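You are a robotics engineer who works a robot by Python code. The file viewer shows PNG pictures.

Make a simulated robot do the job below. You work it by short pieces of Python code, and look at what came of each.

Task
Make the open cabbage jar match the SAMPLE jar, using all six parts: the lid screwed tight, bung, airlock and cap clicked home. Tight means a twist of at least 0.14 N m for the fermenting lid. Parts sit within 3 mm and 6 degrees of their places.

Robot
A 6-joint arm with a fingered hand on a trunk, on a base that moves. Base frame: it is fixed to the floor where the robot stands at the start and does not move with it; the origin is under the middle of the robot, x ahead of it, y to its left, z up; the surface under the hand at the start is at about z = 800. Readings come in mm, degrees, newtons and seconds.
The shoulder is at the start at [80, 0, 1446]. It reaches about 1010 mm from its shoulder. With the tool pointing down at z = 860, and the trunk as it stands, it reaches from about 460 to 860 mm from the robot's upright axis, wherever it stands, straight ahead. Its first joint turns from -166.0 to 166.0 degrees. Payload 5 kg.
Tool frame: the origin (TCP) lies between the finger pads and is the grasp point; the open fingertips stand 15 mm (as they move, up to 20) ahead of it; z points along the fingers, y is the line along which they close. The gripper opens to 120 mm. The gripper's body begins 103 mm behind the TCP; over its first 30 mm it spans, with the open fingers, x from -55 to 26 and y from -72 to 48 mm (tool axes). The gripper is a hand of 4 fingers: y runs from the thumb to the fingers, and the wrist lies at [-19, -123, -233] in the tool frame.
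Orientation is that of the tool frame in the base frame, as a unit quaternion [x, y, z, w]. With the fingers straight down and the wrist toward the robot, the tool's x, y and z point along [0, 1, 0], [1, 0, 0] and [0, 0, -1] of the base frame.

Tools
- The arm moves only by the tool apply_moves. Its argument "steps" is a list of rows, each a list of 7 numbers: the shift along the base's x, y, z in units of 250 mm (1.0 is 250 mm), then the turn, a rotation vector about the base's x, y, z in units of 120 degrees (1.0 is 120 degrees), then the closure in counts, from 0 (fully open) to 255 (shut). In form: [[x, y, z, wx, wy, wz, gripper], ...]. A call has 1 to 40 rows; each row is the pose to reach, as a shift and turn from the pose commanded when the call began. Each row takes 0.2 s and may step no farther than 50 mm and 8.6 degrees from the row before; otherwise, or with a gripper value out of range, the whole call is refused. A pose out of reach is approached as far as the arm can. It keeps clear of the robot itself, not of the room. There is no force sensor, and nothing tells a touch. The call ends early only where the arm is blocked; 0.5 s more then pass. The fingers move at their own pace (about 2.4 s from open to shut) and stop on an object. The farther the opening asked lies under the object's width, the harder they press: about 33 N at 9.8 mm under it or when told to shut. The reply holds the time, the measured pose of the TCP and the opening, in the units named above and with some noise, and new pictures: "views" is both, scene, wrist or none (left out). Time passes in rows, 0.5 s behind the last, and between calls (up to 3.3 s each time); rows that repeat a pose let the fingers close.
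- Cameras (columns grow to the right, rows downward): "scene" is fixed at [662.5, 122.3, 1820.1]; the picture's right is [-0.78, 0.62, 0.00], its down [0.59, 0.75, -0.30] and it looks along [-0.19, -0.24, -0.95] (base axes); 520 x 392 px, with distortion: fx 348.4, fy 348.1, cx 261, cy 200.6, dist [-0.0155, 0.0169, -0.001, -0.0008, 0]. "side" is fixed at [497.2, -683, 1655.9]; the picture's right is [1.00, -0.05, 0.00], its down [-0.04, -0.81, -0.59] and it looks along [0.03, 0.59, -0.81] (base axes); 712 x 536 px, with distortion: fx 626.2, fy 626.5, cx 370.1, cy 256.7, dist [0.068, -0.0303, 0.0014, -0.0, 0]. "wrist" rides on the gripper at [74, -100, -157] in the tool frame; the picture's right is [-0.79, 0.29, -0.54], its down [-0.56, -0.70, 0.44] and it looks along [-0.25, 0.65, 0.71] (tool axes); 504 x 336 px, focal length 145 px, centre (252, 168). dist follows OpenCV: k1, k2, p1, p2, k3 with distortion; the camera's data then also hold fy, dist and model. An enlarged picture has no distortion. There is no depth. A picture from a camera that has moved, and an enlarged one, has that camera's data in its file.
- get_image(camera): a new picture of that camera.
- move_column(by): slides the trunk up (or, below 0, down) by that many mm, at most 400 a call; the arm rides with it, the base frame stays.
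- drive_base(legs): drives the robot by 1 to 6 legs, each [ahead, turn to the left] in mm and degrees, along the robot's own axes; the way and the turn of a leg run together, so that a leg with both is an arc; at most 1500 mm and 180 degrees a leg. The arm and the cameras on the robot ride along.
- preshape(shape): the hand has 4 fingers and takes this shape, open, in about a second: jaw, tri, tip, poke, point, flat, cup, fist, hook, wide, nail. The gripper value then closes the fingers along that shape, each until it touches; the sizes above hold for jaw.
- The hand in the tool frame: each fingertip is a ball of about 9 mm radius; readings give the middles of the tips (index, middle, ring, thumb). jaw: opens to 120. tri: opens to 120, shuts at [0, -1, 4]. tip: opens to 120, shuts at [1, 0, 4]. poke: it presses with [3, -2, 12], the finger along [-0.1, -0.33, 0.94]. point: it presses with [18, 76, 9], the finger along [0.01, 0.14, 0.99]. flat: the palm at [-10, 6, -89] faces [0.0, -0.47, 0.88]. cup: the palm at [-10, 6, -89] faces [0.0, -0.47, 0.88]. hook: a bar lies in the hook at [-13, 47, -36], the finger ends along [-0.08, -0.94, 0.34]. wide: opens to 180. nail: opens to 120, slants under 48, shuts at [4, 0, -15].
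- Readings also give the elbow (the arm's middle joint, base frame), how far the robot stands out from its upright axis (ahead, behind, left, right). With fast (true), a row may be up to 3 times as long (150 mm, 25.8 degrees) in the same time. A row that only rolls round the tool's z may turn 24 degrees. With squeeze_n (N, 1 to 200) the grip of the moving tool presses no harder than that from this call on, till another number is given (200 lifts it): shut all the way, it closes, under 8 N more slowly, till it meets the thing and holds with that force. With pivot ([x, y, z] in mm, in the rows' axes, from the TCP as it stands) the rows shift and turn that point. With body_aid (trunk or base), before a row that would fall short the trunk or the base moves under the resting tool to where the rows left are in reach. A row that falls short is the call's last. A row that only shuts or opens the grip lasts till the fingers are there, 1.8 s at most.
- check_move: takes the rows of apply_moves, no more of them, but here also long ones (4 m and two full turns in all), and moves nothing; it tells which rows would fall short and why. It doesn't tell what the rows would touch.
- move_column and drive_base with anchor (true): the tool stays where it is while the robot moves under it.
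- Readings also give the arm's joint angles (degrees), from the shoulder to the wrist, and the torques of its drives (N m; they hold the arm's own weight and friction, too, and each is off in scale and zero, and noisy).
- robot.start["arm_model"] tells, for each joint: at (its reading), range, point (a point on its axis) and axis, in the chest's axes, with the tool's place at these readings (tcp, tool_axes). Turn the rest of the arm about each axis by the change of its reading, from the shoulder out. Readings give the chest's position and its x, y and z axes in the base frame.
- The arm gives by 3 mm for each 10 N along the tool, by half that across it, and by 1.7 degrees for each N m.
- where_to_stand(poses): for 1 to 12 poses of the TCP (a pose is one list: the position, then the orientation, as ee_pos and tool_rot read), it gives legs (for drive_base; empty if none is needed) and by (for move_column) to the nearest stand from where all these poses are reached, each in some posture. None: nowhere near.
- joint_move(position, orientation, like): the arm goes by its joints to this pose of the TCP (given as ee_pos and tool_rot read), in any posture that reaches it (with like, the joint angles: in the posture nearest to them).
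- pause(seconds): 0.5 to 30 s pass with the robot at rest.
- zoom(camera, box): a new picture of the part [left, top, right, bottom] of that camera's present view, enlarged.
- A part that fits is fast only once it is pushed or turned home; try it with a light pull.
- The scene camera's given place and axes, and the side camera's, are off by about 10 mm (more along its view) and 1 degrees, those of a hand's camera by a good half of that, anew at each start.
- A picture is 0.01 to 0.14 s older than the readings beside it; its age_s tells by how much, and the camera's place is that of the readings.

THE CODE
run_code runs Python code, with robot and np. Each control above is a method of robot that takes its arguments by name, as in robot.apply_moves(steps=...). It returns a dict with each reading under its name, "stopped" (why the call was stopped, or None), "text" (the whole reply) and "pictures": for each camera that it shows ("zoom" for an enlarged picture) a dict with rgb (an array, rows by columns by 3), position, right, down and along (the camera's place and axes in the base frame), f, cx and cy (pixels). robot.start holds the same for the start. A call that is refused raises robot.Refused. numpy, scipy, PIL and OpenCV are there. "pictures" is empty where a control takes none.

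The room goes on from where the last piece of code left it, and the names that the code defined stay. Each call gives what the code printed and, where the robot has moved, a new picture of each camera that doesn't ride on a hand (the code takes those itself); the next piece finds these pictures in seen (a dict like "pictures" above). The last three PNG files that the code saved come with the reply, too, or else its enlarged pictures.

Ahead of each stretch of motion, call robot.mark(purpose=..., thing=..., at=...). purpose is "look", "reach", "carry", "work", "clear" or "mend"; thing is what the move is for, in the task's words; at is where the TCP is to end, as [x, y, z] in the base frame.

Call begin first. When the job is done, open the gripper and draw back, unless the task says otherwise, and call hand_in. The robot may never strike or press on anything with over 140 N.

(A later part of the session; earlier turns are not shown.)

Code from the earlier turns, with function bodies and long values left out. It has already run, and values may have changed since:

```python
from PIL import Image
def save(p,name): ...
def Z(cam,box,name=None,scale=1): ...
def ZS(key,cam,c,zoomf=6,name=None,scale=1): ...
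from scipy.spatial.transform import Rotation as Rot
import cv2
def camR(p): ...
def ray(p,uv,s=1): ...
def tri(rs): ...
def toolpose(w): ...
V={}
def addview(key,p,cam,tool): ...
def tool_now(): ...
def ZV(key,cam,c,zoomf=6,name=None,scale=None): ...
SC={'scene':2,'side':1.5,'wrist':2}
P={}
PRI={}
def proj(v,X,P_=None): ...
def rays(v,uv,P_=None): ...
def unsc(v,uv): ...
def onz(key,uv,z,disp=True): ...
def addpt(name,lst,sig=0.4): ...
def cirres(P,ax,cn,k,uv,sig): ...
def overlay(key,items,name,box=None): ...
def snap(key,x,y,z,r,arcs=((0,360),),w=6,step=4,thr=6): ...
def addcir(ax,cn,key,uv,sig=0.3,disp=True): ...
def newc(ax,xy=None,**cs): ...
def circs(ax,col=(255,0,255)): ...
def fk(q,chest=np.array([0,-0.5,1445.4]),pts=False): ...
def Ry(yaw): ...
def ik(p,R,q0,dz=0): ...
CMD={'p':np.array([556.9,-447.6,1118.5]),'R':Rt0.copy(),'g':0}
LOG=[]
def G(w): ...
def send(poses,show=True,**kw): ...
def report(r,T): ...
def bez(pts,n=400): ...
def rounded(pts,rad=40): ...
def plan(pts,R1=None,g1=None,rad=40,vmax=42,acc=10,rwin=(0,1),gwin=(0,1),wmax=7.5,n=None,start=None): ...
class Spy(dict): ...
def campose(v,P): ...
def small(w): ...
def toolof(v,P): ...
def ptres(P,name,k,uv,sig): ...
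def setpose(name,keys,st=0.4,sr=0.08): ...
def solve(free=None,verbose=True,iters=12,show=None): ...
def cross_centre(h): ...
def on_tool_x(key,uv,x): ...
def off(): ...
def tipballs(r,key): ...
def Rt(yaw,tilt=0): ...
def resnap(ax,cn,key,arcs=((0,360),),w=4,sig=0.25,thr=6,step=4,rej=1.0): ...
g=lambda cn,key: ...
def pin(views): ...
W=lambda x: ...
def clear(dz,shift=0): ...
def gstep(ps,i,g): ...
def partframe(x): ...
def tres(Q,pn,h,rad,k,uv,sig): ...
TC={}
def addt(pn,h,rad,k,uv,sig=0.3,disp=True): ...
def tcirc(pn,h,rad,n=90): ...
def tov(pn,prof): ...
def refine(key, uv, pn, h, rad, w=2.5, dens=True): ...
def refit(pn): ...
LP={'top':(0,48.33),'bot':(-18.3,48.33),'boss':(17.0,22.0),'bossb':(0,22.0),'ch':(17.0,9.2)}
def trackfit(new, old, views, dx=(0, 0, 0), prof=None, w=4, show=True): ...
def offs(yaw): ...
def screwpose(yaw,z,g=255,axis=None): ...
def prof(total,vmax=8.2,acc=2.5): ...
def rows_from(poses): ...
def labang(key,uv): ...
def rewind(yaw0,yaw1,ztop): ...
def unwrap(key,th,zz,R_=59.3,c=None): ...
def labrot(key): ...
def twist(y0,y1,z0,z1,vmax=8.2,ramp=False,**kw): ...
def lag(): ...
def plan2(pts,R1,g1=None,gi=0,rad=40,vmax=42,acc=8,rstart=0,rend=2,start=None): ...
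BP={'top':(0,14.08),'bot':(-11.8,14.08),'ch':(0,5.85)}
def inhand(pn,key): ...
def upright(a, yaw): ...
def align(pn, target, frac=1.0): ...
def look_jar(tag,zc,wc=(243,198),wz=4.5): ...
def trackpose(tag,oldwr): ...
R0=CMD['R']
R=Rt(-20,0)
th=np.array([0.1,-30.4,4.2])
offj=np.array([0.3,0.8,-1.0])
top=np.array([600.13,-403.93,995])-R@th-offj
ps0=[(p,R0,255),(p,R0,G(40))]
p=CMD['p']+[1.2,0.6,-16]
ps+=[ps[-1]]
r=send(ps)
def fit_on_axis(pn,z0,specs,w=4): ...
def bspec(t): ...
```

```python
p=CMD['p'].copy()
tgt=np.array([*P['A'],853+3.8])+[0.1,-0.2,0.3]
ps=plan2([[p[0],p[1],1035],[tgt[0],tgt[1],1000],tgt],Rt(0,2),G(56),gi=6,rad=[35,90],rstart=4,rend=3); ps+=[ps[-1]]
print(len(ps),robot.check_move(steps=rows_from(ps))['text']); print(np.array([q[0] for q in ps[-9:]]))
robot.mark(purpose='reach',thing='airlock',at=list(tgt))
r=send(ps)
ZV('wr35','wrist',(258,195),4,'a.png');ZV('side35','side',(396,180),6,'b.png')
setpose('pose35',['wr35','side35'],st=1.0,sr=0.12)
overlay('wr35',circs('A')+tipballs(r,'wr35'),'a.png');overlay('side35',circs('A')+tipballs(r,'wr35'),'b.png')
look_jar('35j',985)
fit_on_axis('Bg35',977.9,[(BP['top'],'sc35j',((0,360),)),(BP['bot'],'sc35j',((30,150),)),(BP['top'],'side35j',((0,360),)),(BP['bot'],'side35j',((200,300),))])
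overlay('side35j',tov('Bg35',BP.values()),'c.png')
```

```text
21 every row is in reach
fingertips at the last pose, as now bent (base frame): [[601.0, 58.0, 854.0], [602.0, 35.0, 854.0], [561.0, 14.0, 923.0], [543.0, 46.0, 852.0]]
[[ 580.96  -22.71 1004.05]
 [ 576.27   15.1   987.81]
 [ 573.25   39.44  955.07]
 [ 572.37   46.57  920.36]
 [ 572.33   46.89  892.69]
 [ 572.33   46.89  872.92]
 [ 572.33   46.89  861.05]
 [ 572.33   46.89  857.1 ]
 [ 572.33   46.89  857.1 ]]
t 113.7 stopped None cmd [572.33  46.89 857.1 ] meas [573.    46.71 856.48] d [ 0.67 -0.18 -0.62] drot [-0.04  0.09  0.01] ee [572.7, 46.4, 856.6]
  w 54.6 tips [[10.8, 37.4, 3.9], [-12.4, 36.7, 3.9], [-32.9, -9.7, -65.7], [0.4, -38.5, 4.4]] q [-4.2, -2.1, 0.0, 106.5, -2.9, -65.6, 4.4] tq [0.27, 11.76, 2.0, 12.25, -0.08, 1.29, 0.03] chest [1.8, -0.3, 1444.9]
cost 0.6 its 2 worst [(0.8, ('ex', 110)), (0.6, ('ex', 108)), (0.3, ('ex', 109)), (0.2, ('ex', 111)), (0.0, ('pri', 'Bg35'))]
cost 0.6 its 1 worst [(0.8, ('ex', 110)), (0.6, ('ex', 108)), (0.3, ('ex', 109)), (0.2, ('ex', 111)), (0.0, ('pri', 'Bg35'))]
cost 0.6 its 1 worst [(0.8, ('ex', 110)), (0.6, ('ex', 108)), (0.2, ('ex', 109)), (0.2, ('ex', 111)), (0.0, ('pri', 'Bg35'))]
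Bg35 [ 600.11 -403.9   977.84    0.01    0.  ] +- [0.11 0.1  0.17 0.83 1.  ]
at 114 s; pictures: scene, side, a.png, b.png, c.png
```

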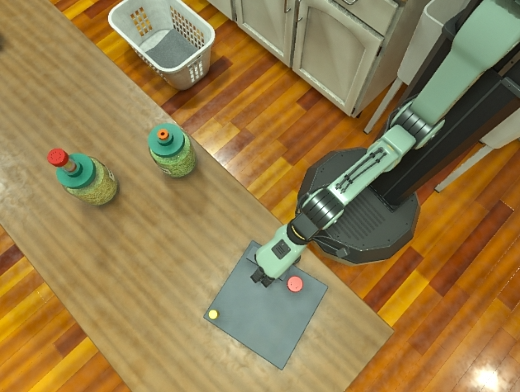

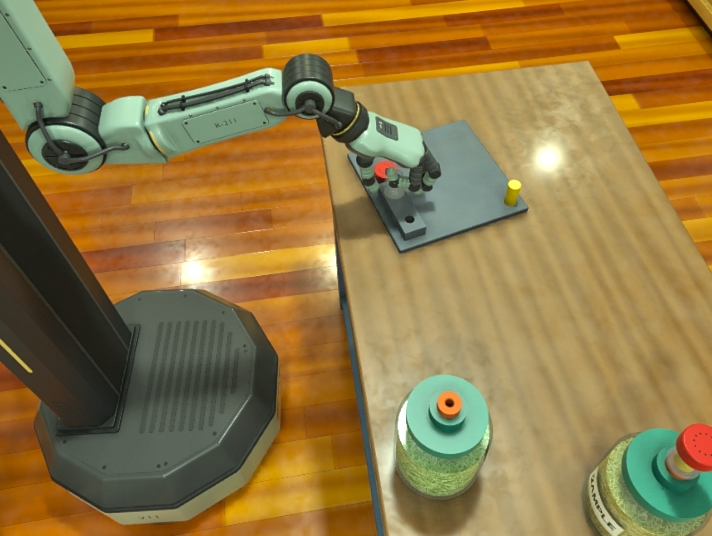

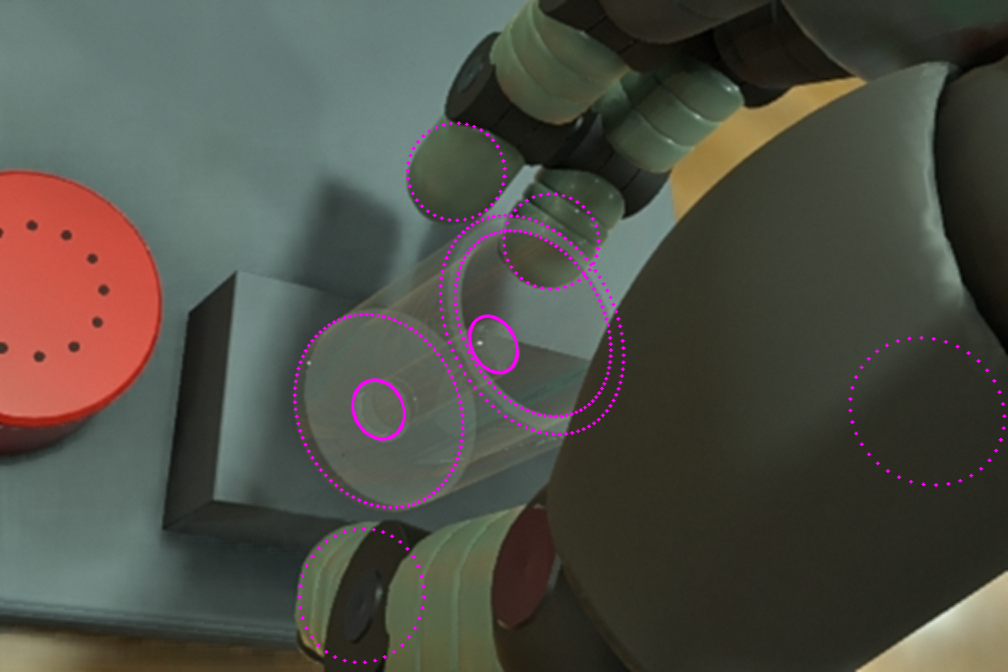

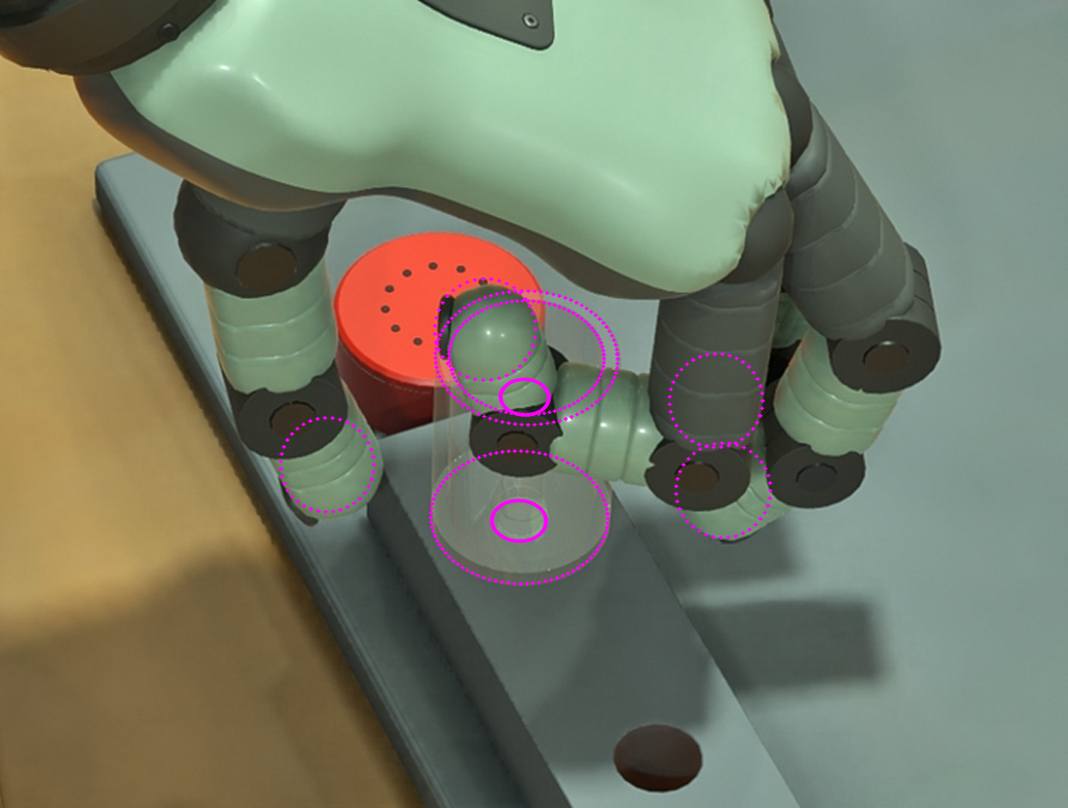

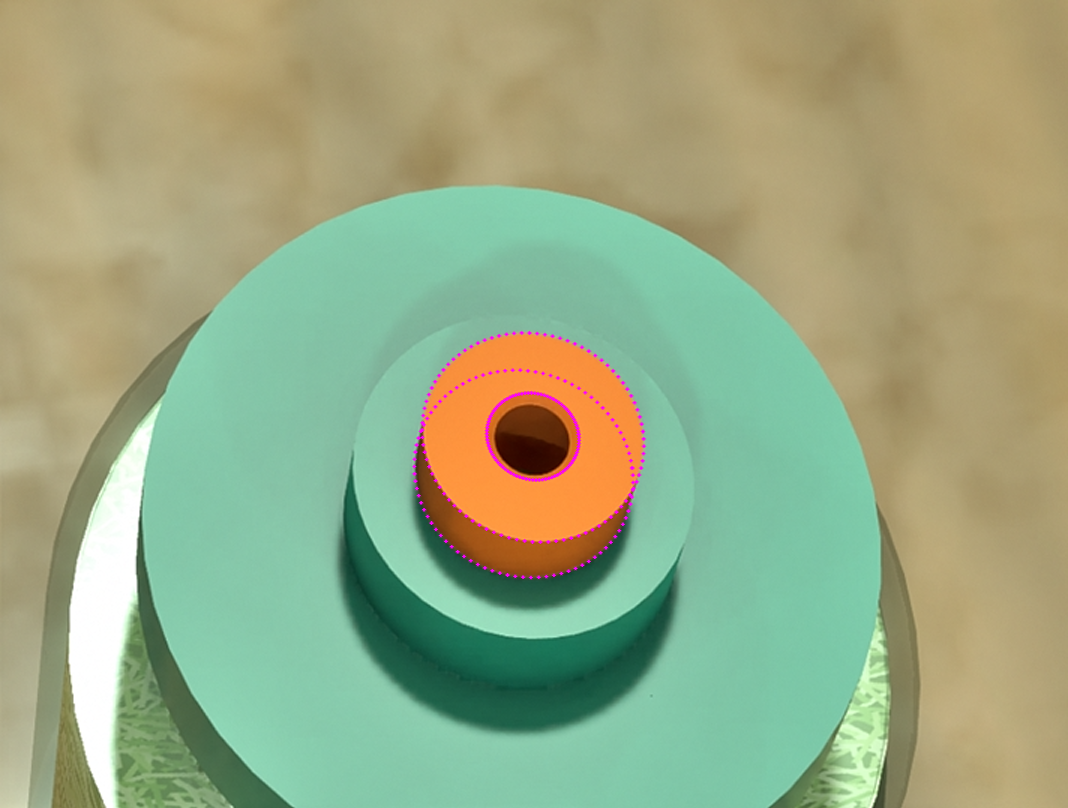

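```python
p=CMD['p']+[-0.7,0.3,0]
r=send([(p,CMD['R'],G(42)),(p,CMD['R'],255)],squeeze_n=10)
ZV('wr36','wrist',(258,195),4,'a.png');ZV('side36','side',(396,180),6,'b.png')
setpose('pose36',['wr36','side36'],st=1.0,sr=0.12)
overlay('wr36',circs('A')+tipballs(r,'wr36'),'a.png');overlay('side36',circs('A')+tipballs(r,'wr36'),'b.png')
```

```text
t 115.8 stopped None cmd [571.63  47.19 857.1 ] meas [572.95  47.33 856.15] d [ 1.32  0.14 -0.95] drot [0.02 0.01 0.04] ee [573.0, 45.8, 857.2]
  w 29.9 tips [[10.8, 21.7, 5.1], [-12.1, 21.1, 4.6], [-32.8, -9.0, -66.4], [0.2, -28.0, 4.1]] q [-4.4, -2.1, 0.0, 106.6, -3.0, -65.5, 4.6] tq [0.49, 11.12, 1.41, 11.07, -0.07, 1.21, -0.06] chest [1.9, -0.3, 1444.9]
at 116 s; pictures: scene, side, a.png, b.png
```

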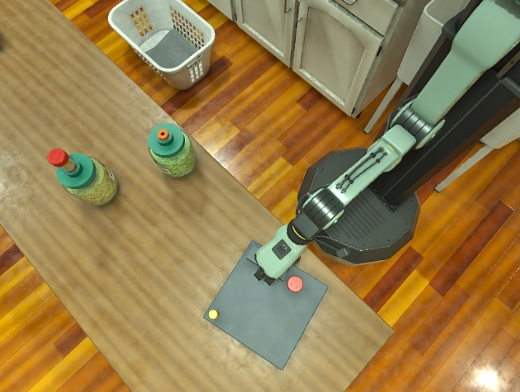

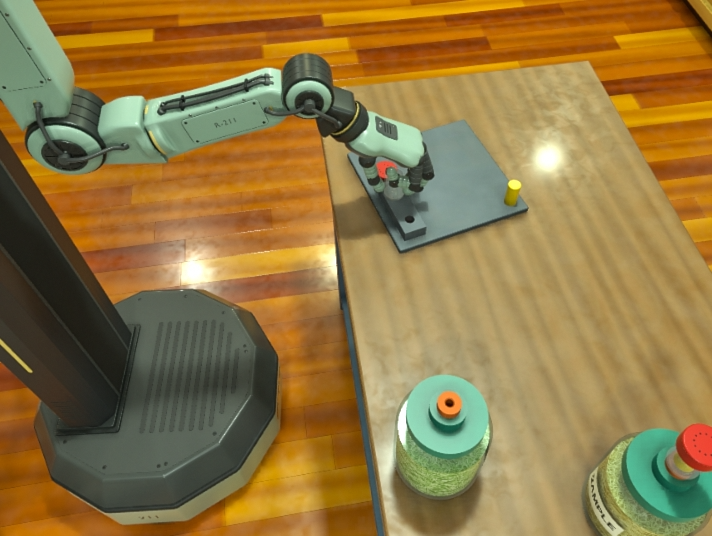

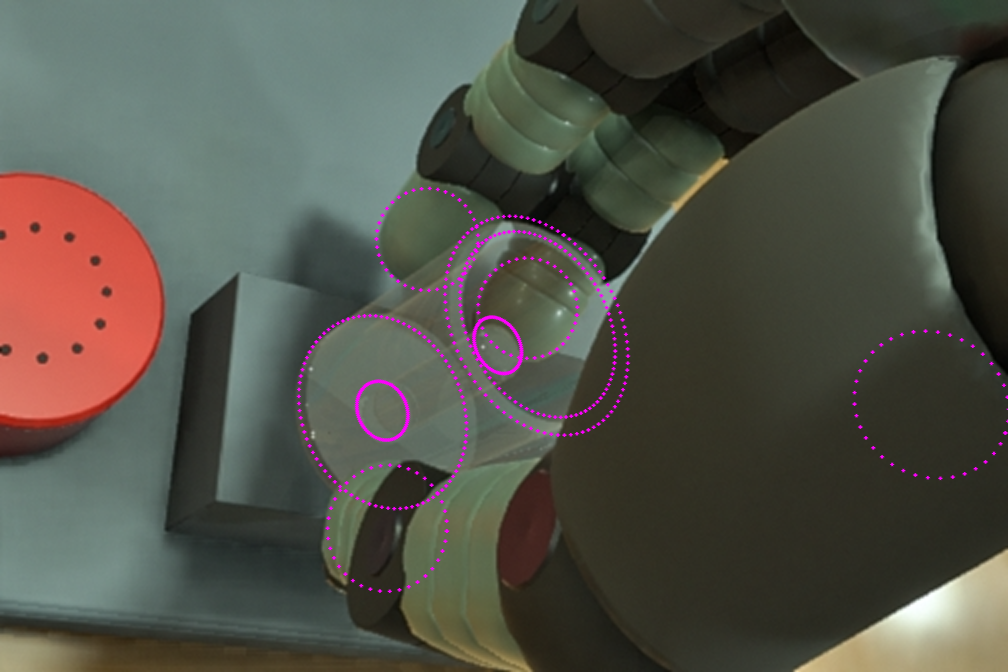

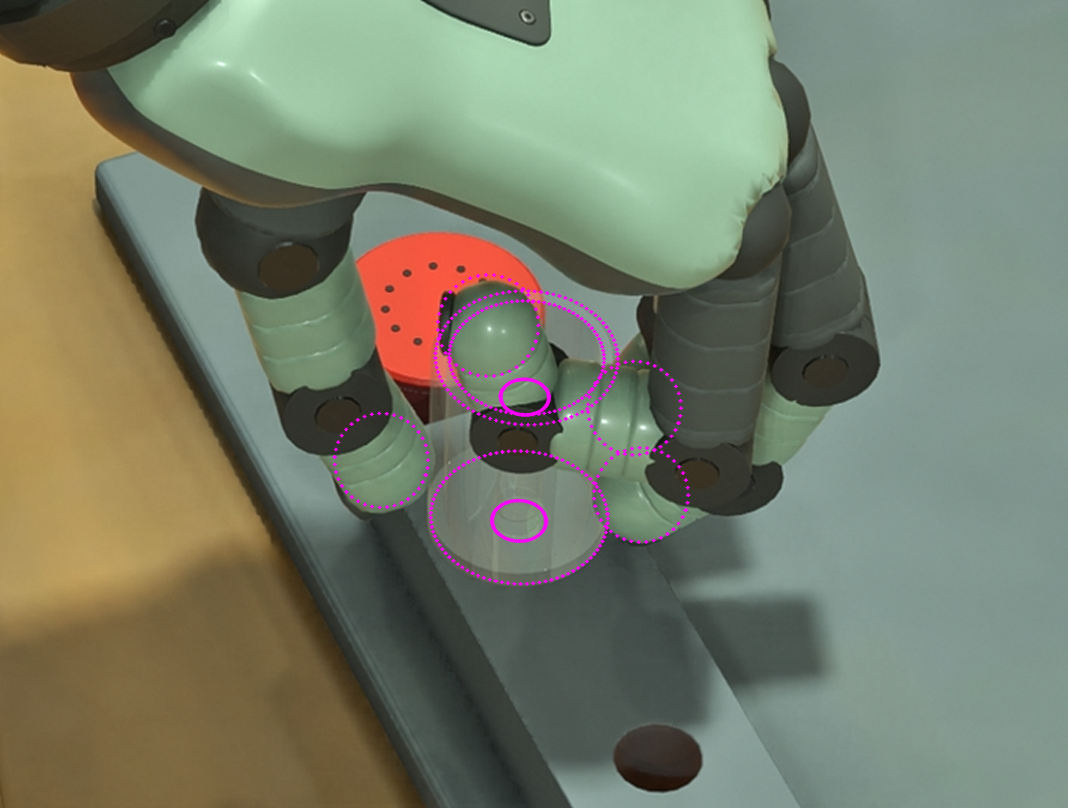

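```python
p=CMD['p'].copy();R=CMD['R']
robot.mark(purpose='carry',thing='airlock',at=[600,-404,1020])
r=send([(p+[0,0,d],R,255) for d in (0,0,0.5,2,4,5)])
ZV('wr37','wrist',(258,195),4,'a.png');ZV('side37','side',(396,180),6,'b.png')
AP={'top':(45.3,17.23),'topi':(45.3,14.6),'bot':(0,17.23)}
P['Air37']=np.array([*P['A'],838.6,0,0.])
overlay('wr37',tov('Air37',AP.values())+tipballs(r,'wr37'),'a.png');overlay('side37',tov('Air37',AP.values()),'b.png')
```

```text
t 117.4 stopped None cmd [571.63  47.19 862.1 ] meas [572.87  46.83 862.07] d [ 1.24 -0.37 -0.03] drot [ 0.04 -0.12  0.02] ee [571.8, 46.5, 862.1]
  w 28.9 tips [[11.1, 21.2, 3.3], [-11.3, 21.3, 3.5], [-33.1, -6.5, -77.9], [-0.1, -25.0, 2.9]] q [-4.4, -2.1, 0.0, 107.4, -2.9, -66.4, 4.5] tq [0.12, 12.24, 1.67, 12.31, 0.02, 1.27, -0.08] chest [1.9, -0.3, 1444.9]
at 117 s; pictures: scene, side, a.png, b.png
```

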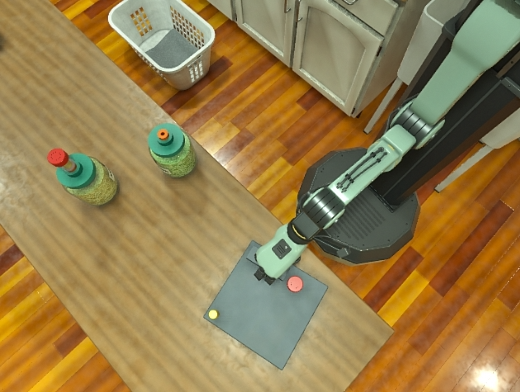

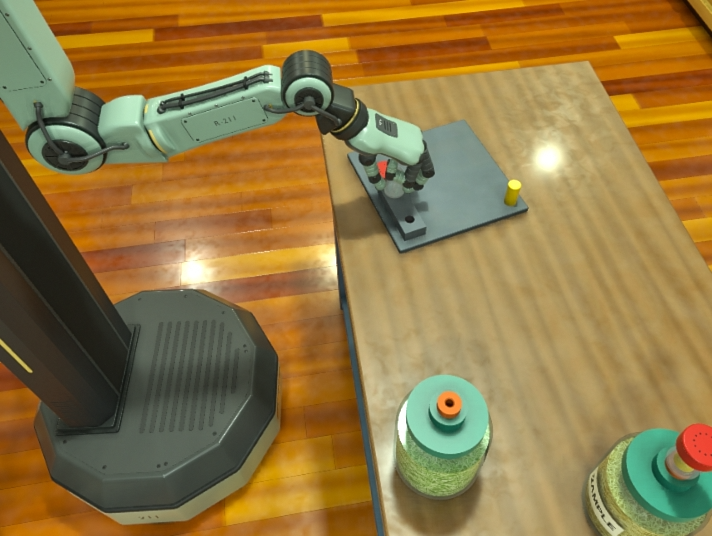

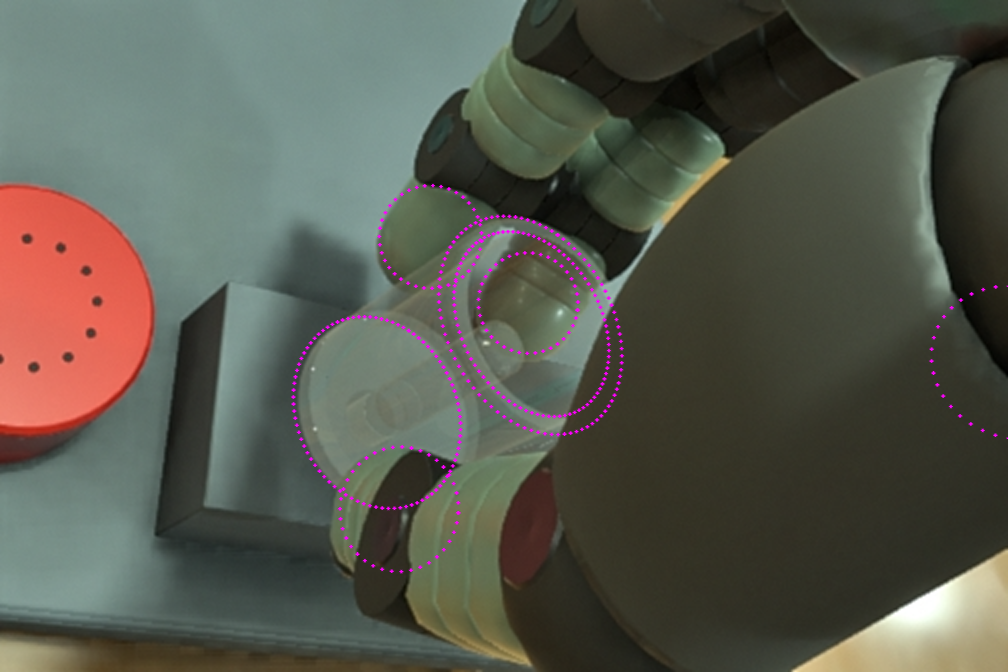

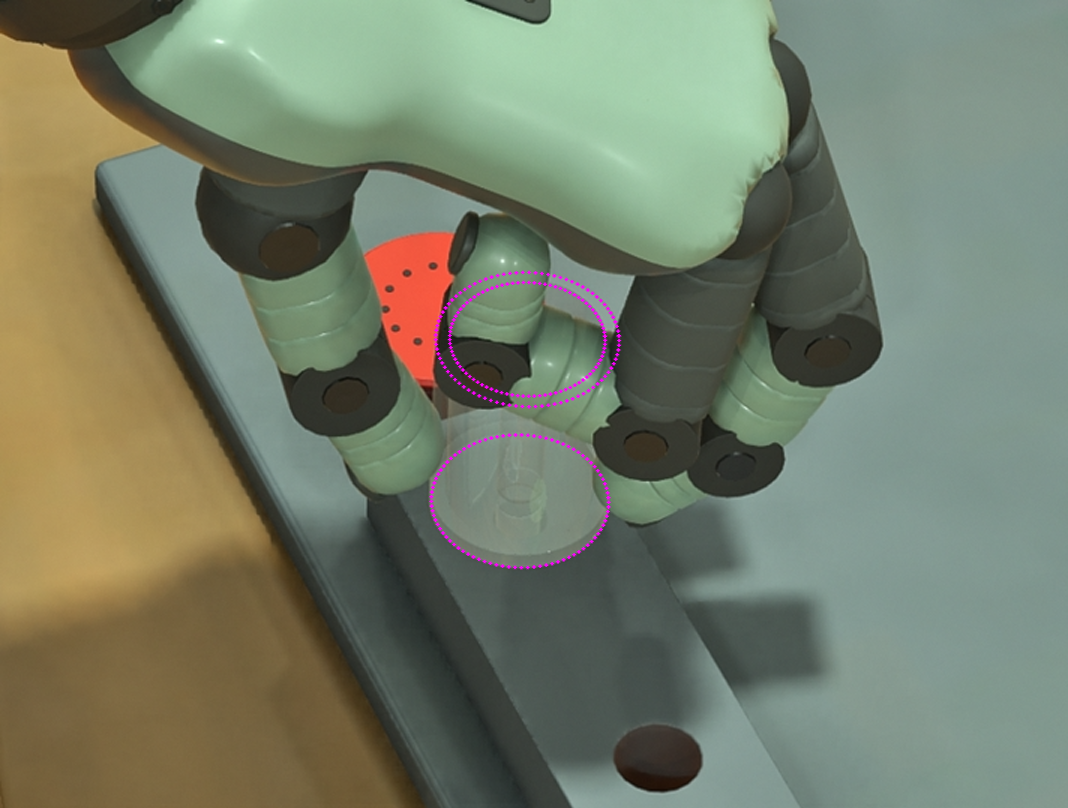

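```python
setpose('pose37',['wr37','side37'],st=0.7,sr=0.1)
cA,aA=inhand('Air37','wr37'); print(cA,aA)
R=upright(aA,-20); hov=np.array([600.11,-403.9,1002.5])-R@cA-offj
p=CMD['p']
ps0=[(p+[0,0,d],CMD['R'],255) for d in (3,9,19)]
ps=ps0+plan2([p+[0,0,200],[hov[0],hov[1],1065],hov],R,rad=[130,45],rstart=2,rend=2,start=ps0[-1]); ps+=[ps[-1]]
print(len(ps),robot.check_move(steps=rows_from(ps))['text'])
robot.mark(purpose='carry',thing='airlock',at=list(hov))
r=send(ps)
look_jar('38',1012,wc=(243,200),wz=4)
def raw(key,name,gain=1.0):
    v=V[key]; sc=SC[v['cam']]; im=cv2.resize(np.asarray(v['rgb']).astype(np.uint8),None,fx=sc,fy=sc,interpolation=cv2.INTER_CUBIC)
    if gain!=1: 
        f=im.astype(float); b=cv2.GaussianBlur(f,(0,0),12); im=np.clip(b+(f-b)*gain,0,255).astype(np.uint8)
    Image.fromarray(im).save(name)
raw('wr38','a.png',2);raw('side38','b.png',2);raw('sc38','c.png',2)
```

```text
[ 0.25 -1.51 23.43] [ 0.    0.04 -1.  ]
24 every row is in reach
fingertips at the last pose, as now bent (base frame): [[624.0, -402.0, 1024.0], [616.0, -424.0, 1024.0], [581.0, -433.0, 1105.0], [577.0, -397.0, 1023.0]]
t 122.3 stopped None cmd [ 600.32 -405.17 1026.97] meas [ 599.31 -405.49 1026.04] d [-1.02 -0.32 -0.93] drot [-0.13  0.21 -0.01] ee [597.5, -407.5, 1025.4]
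  w 25.7 tips [[10.1, 20.1, 5.2], [-12.2, 20.1, 3.7], [-33.3, -4.7, -78.3], [-0.1, -25.0, 2.9]] q [44.2, 29.3, 0.0, 92.3, 14.8, -85.2, -20.5] tq [0.65, 23.37, 1.6, 11.3, 0.56, 1.23, 0.04] chest [1.9, -0.7, 1444.9]
at 122 s; pictures: scene, side, a.png, b.png, c.png
```

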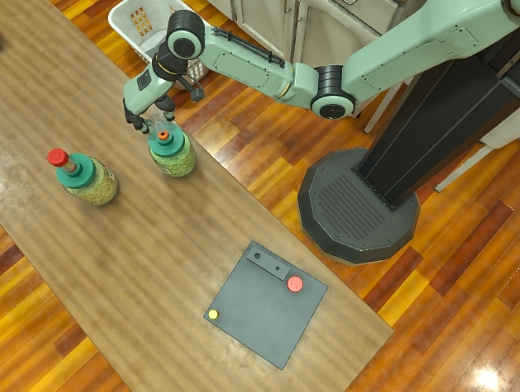

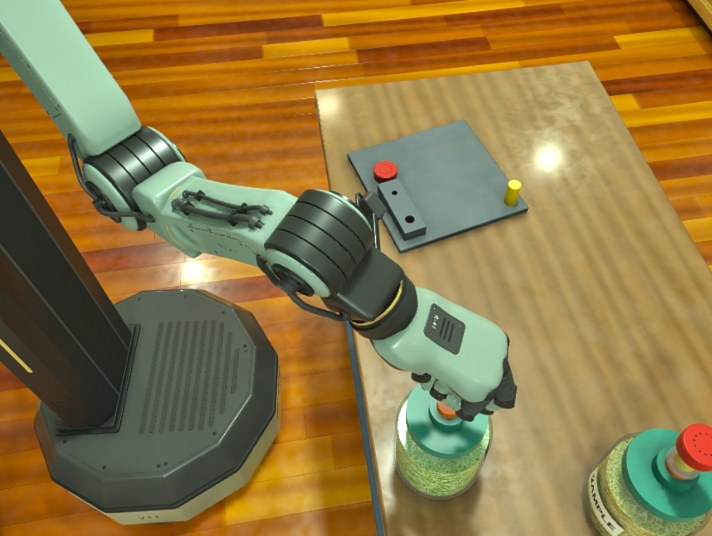

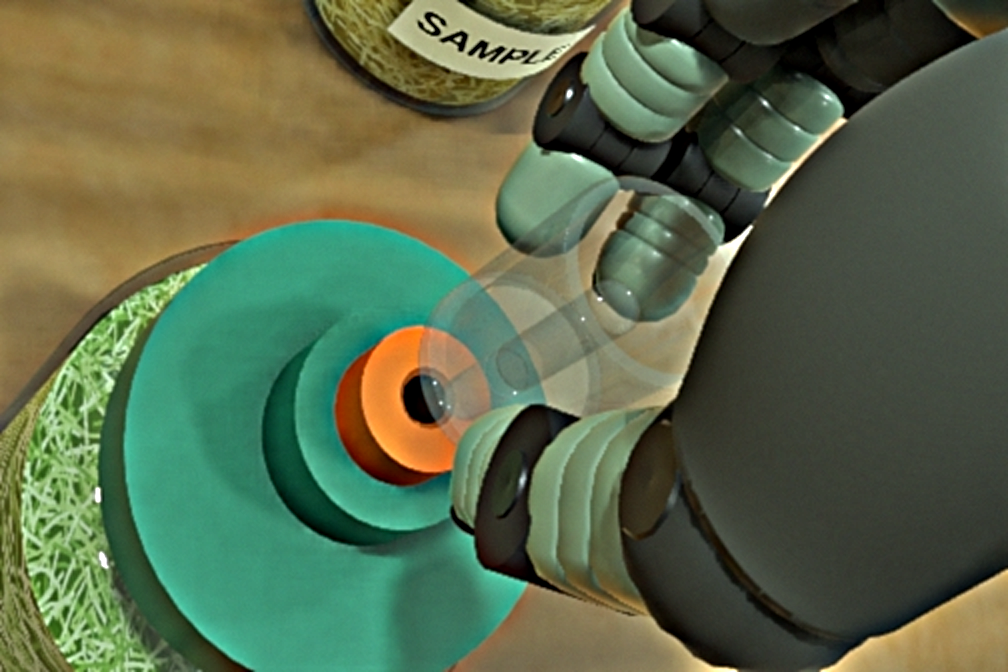

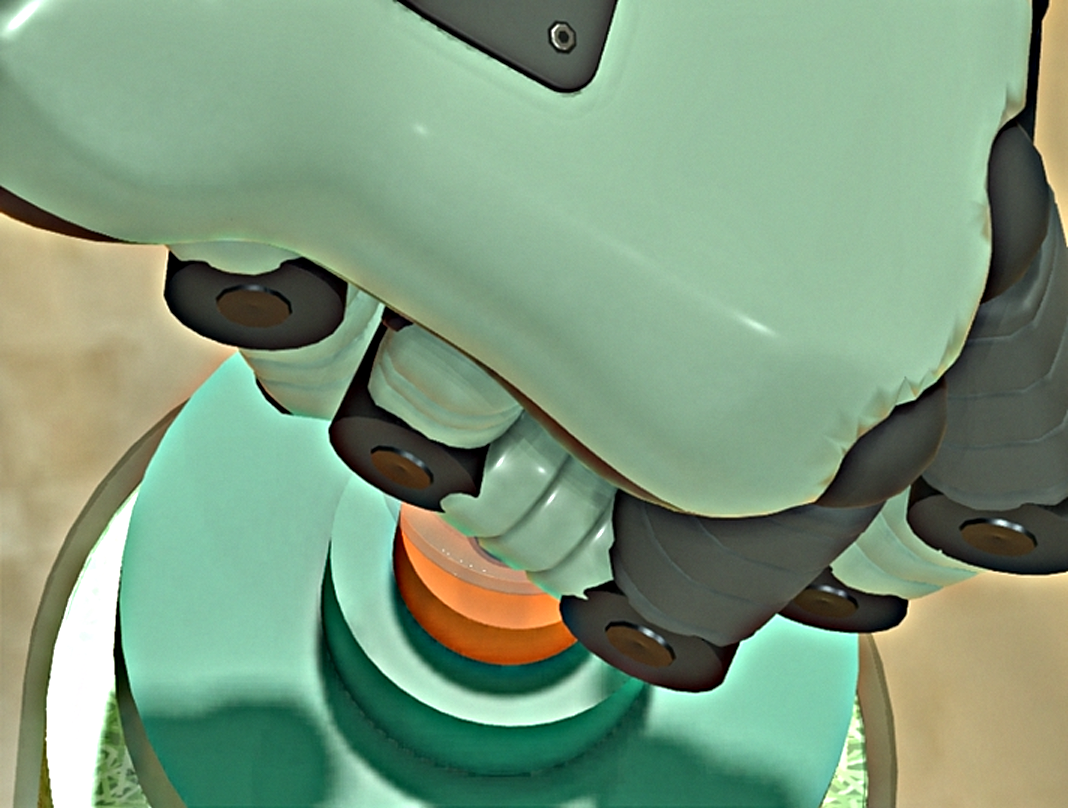

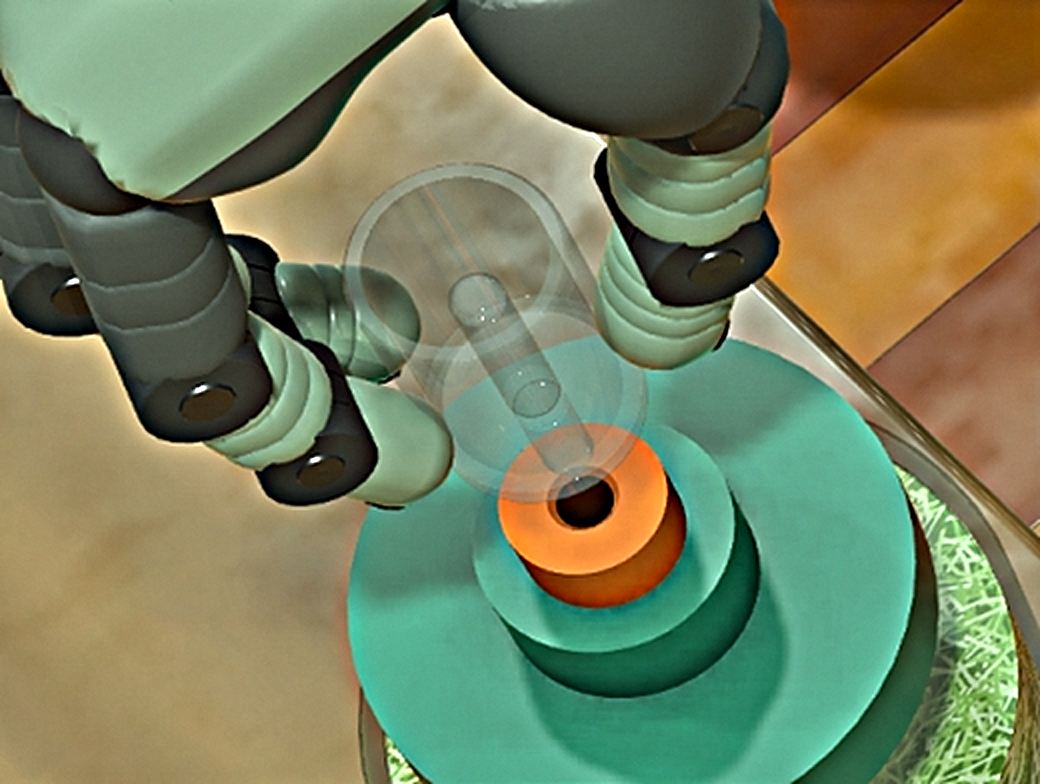

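```python
addt('LidF',*LP['top'],'wr38',[(124,440),(150,330),(230,245),(330,219),(420,240),(150,580)])
addt('LidF',*LP['bossb'],'wr38',[(262,430),(290,505),(360,545),(280,370)])
addt('Bg35',*BP['top'],'wr38',[(360,390),(378,343),(410,326),(385,452),(430,473)])
addt('Bg35',*BP['bot'],'wr38',[(335,405),(355,460),(400,485)])
solve(free={'pose38'},verbose=False);refit('LidF');refit('Bg35');solve(free={'pose38'})
P['Air38']=np.array([599,-404.5,1001.5,0,0.])
addt('Air38',*AP['top'],'sc38',[(343,270),(375,200),(460,163),(530,181),(564,235)])
addt('Air38',*AP['topi'],'sc38',[(360,268),(388,208),(460,178),(520,192),(550,250),(440,346),(520,320)])
addt('Air38',*AP['bot'],'sc38',[(530,503),(590,484),(635,440),(648,400),(480,493)])
addt('Air38',*AP['bot'],'wr38',[(417,360),(430,315),(465,283),(425,405),(445,435)])
addt('Air38',*AP['top'],'wr38',[(566,255),(585,200),(630,176),(580,330),(620,378),(670,394)])
addt('Air38',*AP['topi'],'wr38',[(580,255),(597,210),(630,191),(625,360),(670,374)])
addt('Air38',*AP['bot'],'side38',[(400,522),(440,567),(500,593),(550,593)],0.4)
solve(free={'Air38'})
sv={k:TC[k] for k in TC if k[0]=='Air38'}
refit('Air38');solve(free={'Air38'})
prof_air=list(AP.values())+[(0,4.2),(-15,4.2),(-19,2.5),(34,4.6)]
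for k,n in (('wr38','a.png'),('side38','b.png'),('sc38','c.png')): overlay(k,tov('Air38',prof_air)+tov('Bg35',[BP['ch']]),n)
Rp,c=partframe(P['Air38']);print(c+Rp[:,2]*-19,inhand('Air38','wr38'))
```

```text
cost 17.5 its 3 worst [(5.0, ('ex', 112)), (2.4, ('ex', 113)), (1.4, ('ex', 115)), (1.1, ('ex', 114)), (1.0, ('pri', 'pose38'))]
cost 2.7 its 3 worst [(2.0, ('ex', 112)), (0.8, ('ex', 115)), (0.6, ('pri', 'pose38')), (0.4, ('ex', 114)), (0.4, ('ex', 113))]
pose38 [-0.02 -0.37 -0.39 -0.02 -0.02 -0.  ] +- [0.22 0.25 0.57 0.12 0.11 0.12]
cost 16.2 its 5 worst [(3.6, ('ex', 120)), (3.1, ('ex', 121)), (1.9, ('ex', 118)), (1.7, ('ex', 117)), (1.5, ('ex', 119)), (1.0, ('ex', 116))]
Air38 [ 598.38 -406.25 1002.47   -0.49    0.05] +- [0.17 0.16 0.21 0.26 0.25]
cost 13.2 its 3 worst [(3.1, ('ex', 116)), (2.6, ('ex', 121)), (2.0, ('ex', 120)), (1.6, ('ex', 119)), (1.1, ('ex', 117)), (1.1, ('ex', 118))]
Air38 [ 598.13 -406.15 1002.62   -0.43    0.54] +- [0.17 0.13 0.18 0.22 0.25]
[ 597.95 -406.3   983.62] (array([-0.6 , -1.79, 22.99]), array([ 0.01,  0.04, -1.  ]))
at 122 s; pictures: a.png, b.png, c.png
```

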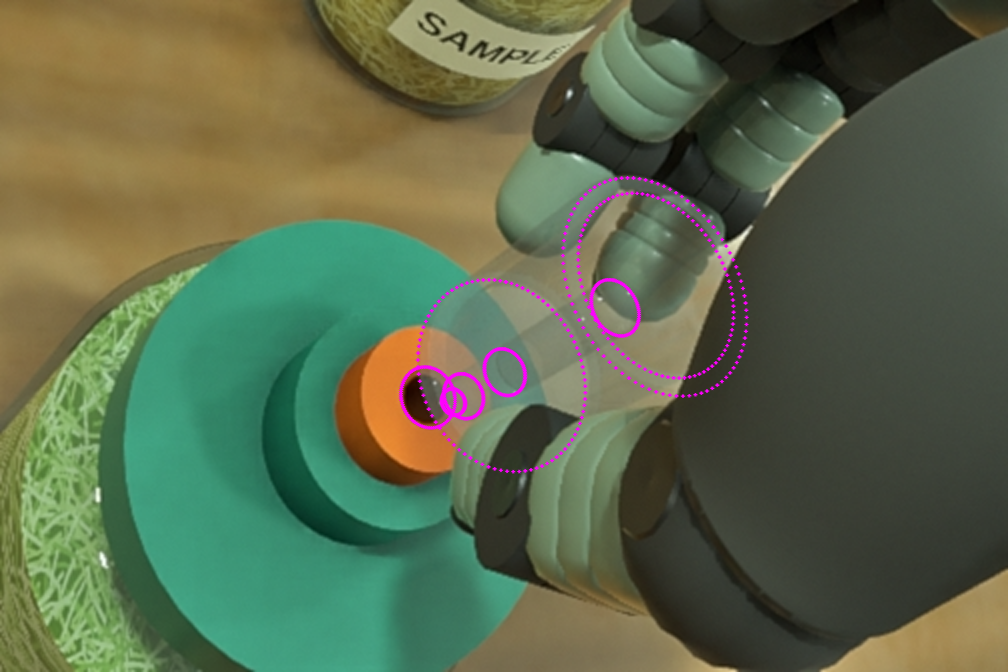

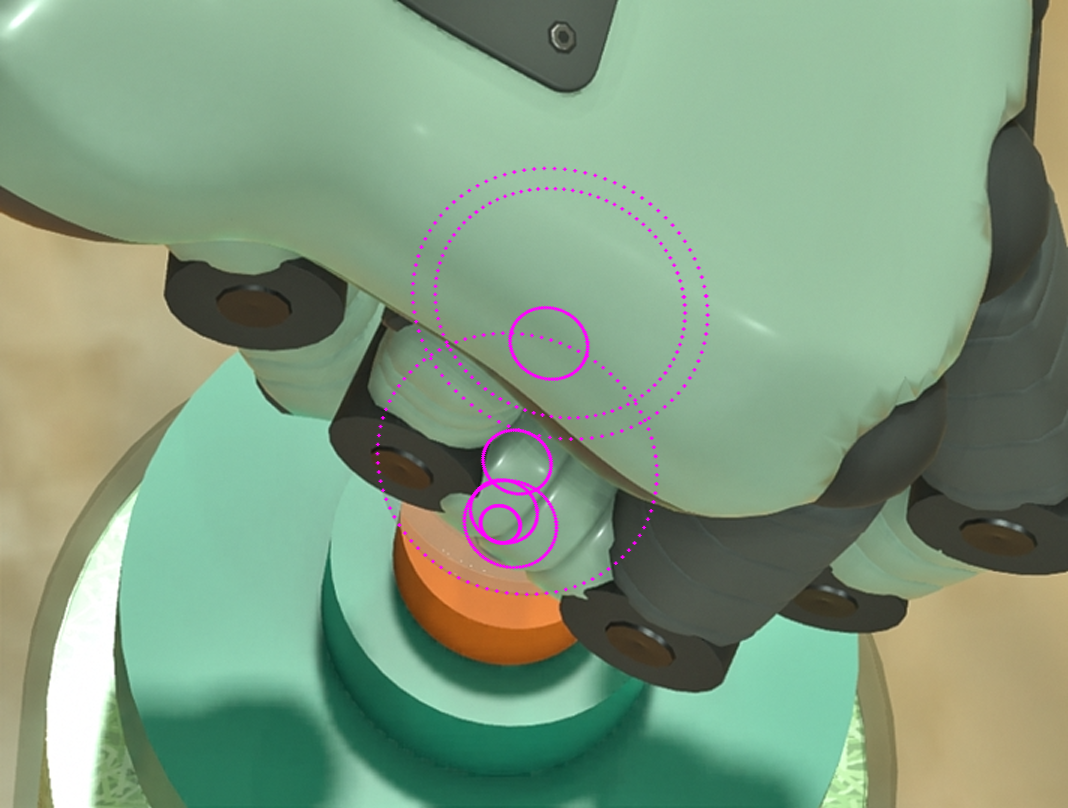

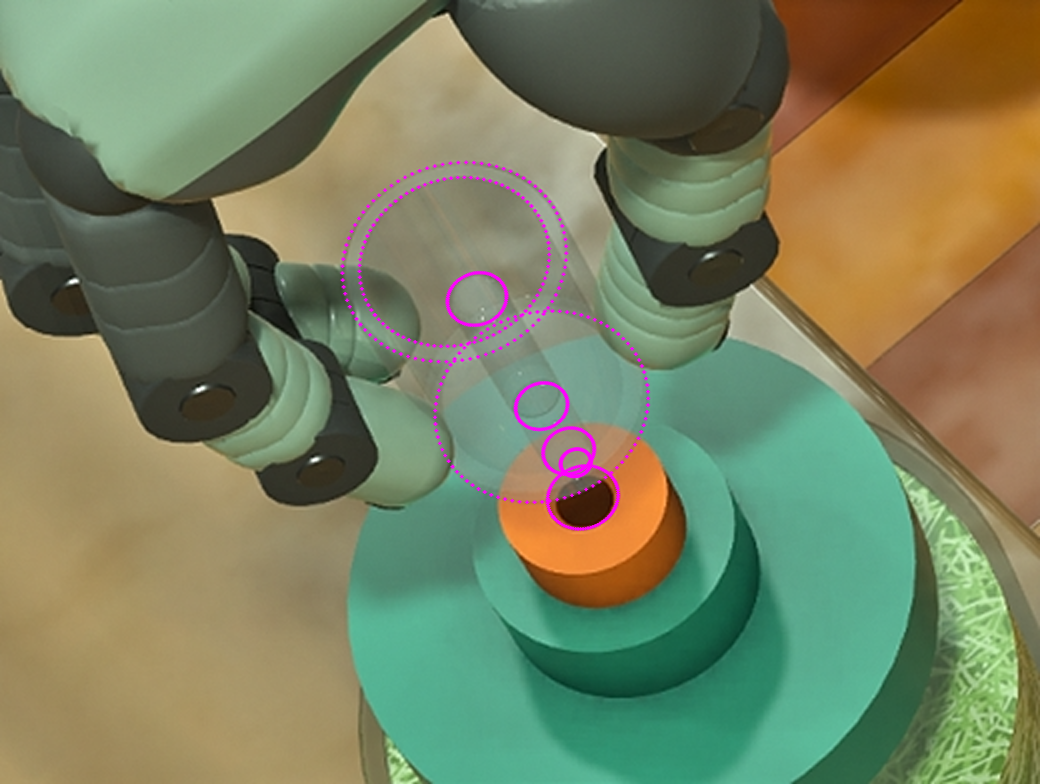

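```python
p,R=align('Air38',[600.11,-403.88,993.5],0.5)
robot.mark(purpose='carry',thing='airlock',at=list(p))
z0=CMD['p'][2]
ps=[(np.array([*(CMD['p'][:2]+(p[:2]-CMD['p'][:2])*u),z0+dz]),R,255) for u,dz in ((0.5,-0.3),(1,-1),(1,-2.5),(1,-4.5),(1,-7),(1,p[2]-z0))]; ps+=[ps[-1]]
r=send(ps)
look_jar('39',1012,wc=(243,200),wz=4); trackpose('39','wr38')
trackfit('Air39','Air38',[('wr39','wr38'),('sc39','sc38')],dx=(1.9,2.3,-8.7),w=2)
for k,n in (('wr39','a.png'),('side39','b.png'),('sc39','c.png')): overlay(k,tov('Air39',list(AP.values()))+tov('Bg35',[BP['ch']]),n)
```

```text
t 123.8 stopped None cmd [ 602.2  -402.99 1017.86] meas [ 603.08 -402.42 1019.24] d [0.88 0.57 1.38] drot [ 0.12  0.05 -0.  ] ee [603.5, -403.8, 1019.1]
  w 25.7 tips [[10.1, 20.1, 5.2], [-12.2, 20.1, 3.7], [-33.3, -4.7, -78.3], [-0.1, -25.0, 2.9]] q [43.9, 28.9, 0.0, 91.4, 15.1, -83.9, -20.4] tq [0.1, 23.12, 1.66, 10.97, 0.55, 1.26, -0.04] chest [1.9, -0.6, 1444.9]
cost 4.4 its 3 worst [(2.5, ('ex', 123)), (1.4, ('pri', 'pose39')), (0.9, ('ex', 124))]
cost 4.2 its 2 worst [(2.4, ('ex', 123)), (1.3, ('pri', 'pose39')), (1.0, ('ex', 124))]
cost 1.6 its 2 worst [(1.3, ('pri', 'pose39')), (1.0, ('ex', 123)), (0.8, ('ex', 124))]
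pose39 [-0.53 -0.75 -0.88 -0.01  0.02  0.  ] +- [0.28 0.25 0.63 0.12 0.12 0.12]
cost 69.3 its 5 worst [(6.8, ('ex', 126)), (5.5, ('ex', 128)), (4.2, ('ex', 129)), (4.1, ('ex', 127)), (3.8, ('ex', 130)), (3.7, ('ex', 125))]
cost 11.9 its 4 worst [(3.0, ('ex', 127)), (2.2, ('ex', 125)), (1.8, ('ex', 130)), (1.6, ('ex', 126)), (1.6, ('ex', 129)), (1.4, ('ex', 128))]
cost 18.6 its 3 worst [(3.3, ('ex', 128)), (2.7, ('ex', 130)), (2.7, ('ex', 125)), (2.3, ('ex', 129)), (1.9, ('ex', 126)), (1.6, ('ex', 127))]
Air39 [ 601.85 -405.08  991.82    0.16   -0.63] +- [0.18 0.21 0.28 0.23 0.28]
at 124 s; pictures: scene, side, a.png, b.png, c.png
```

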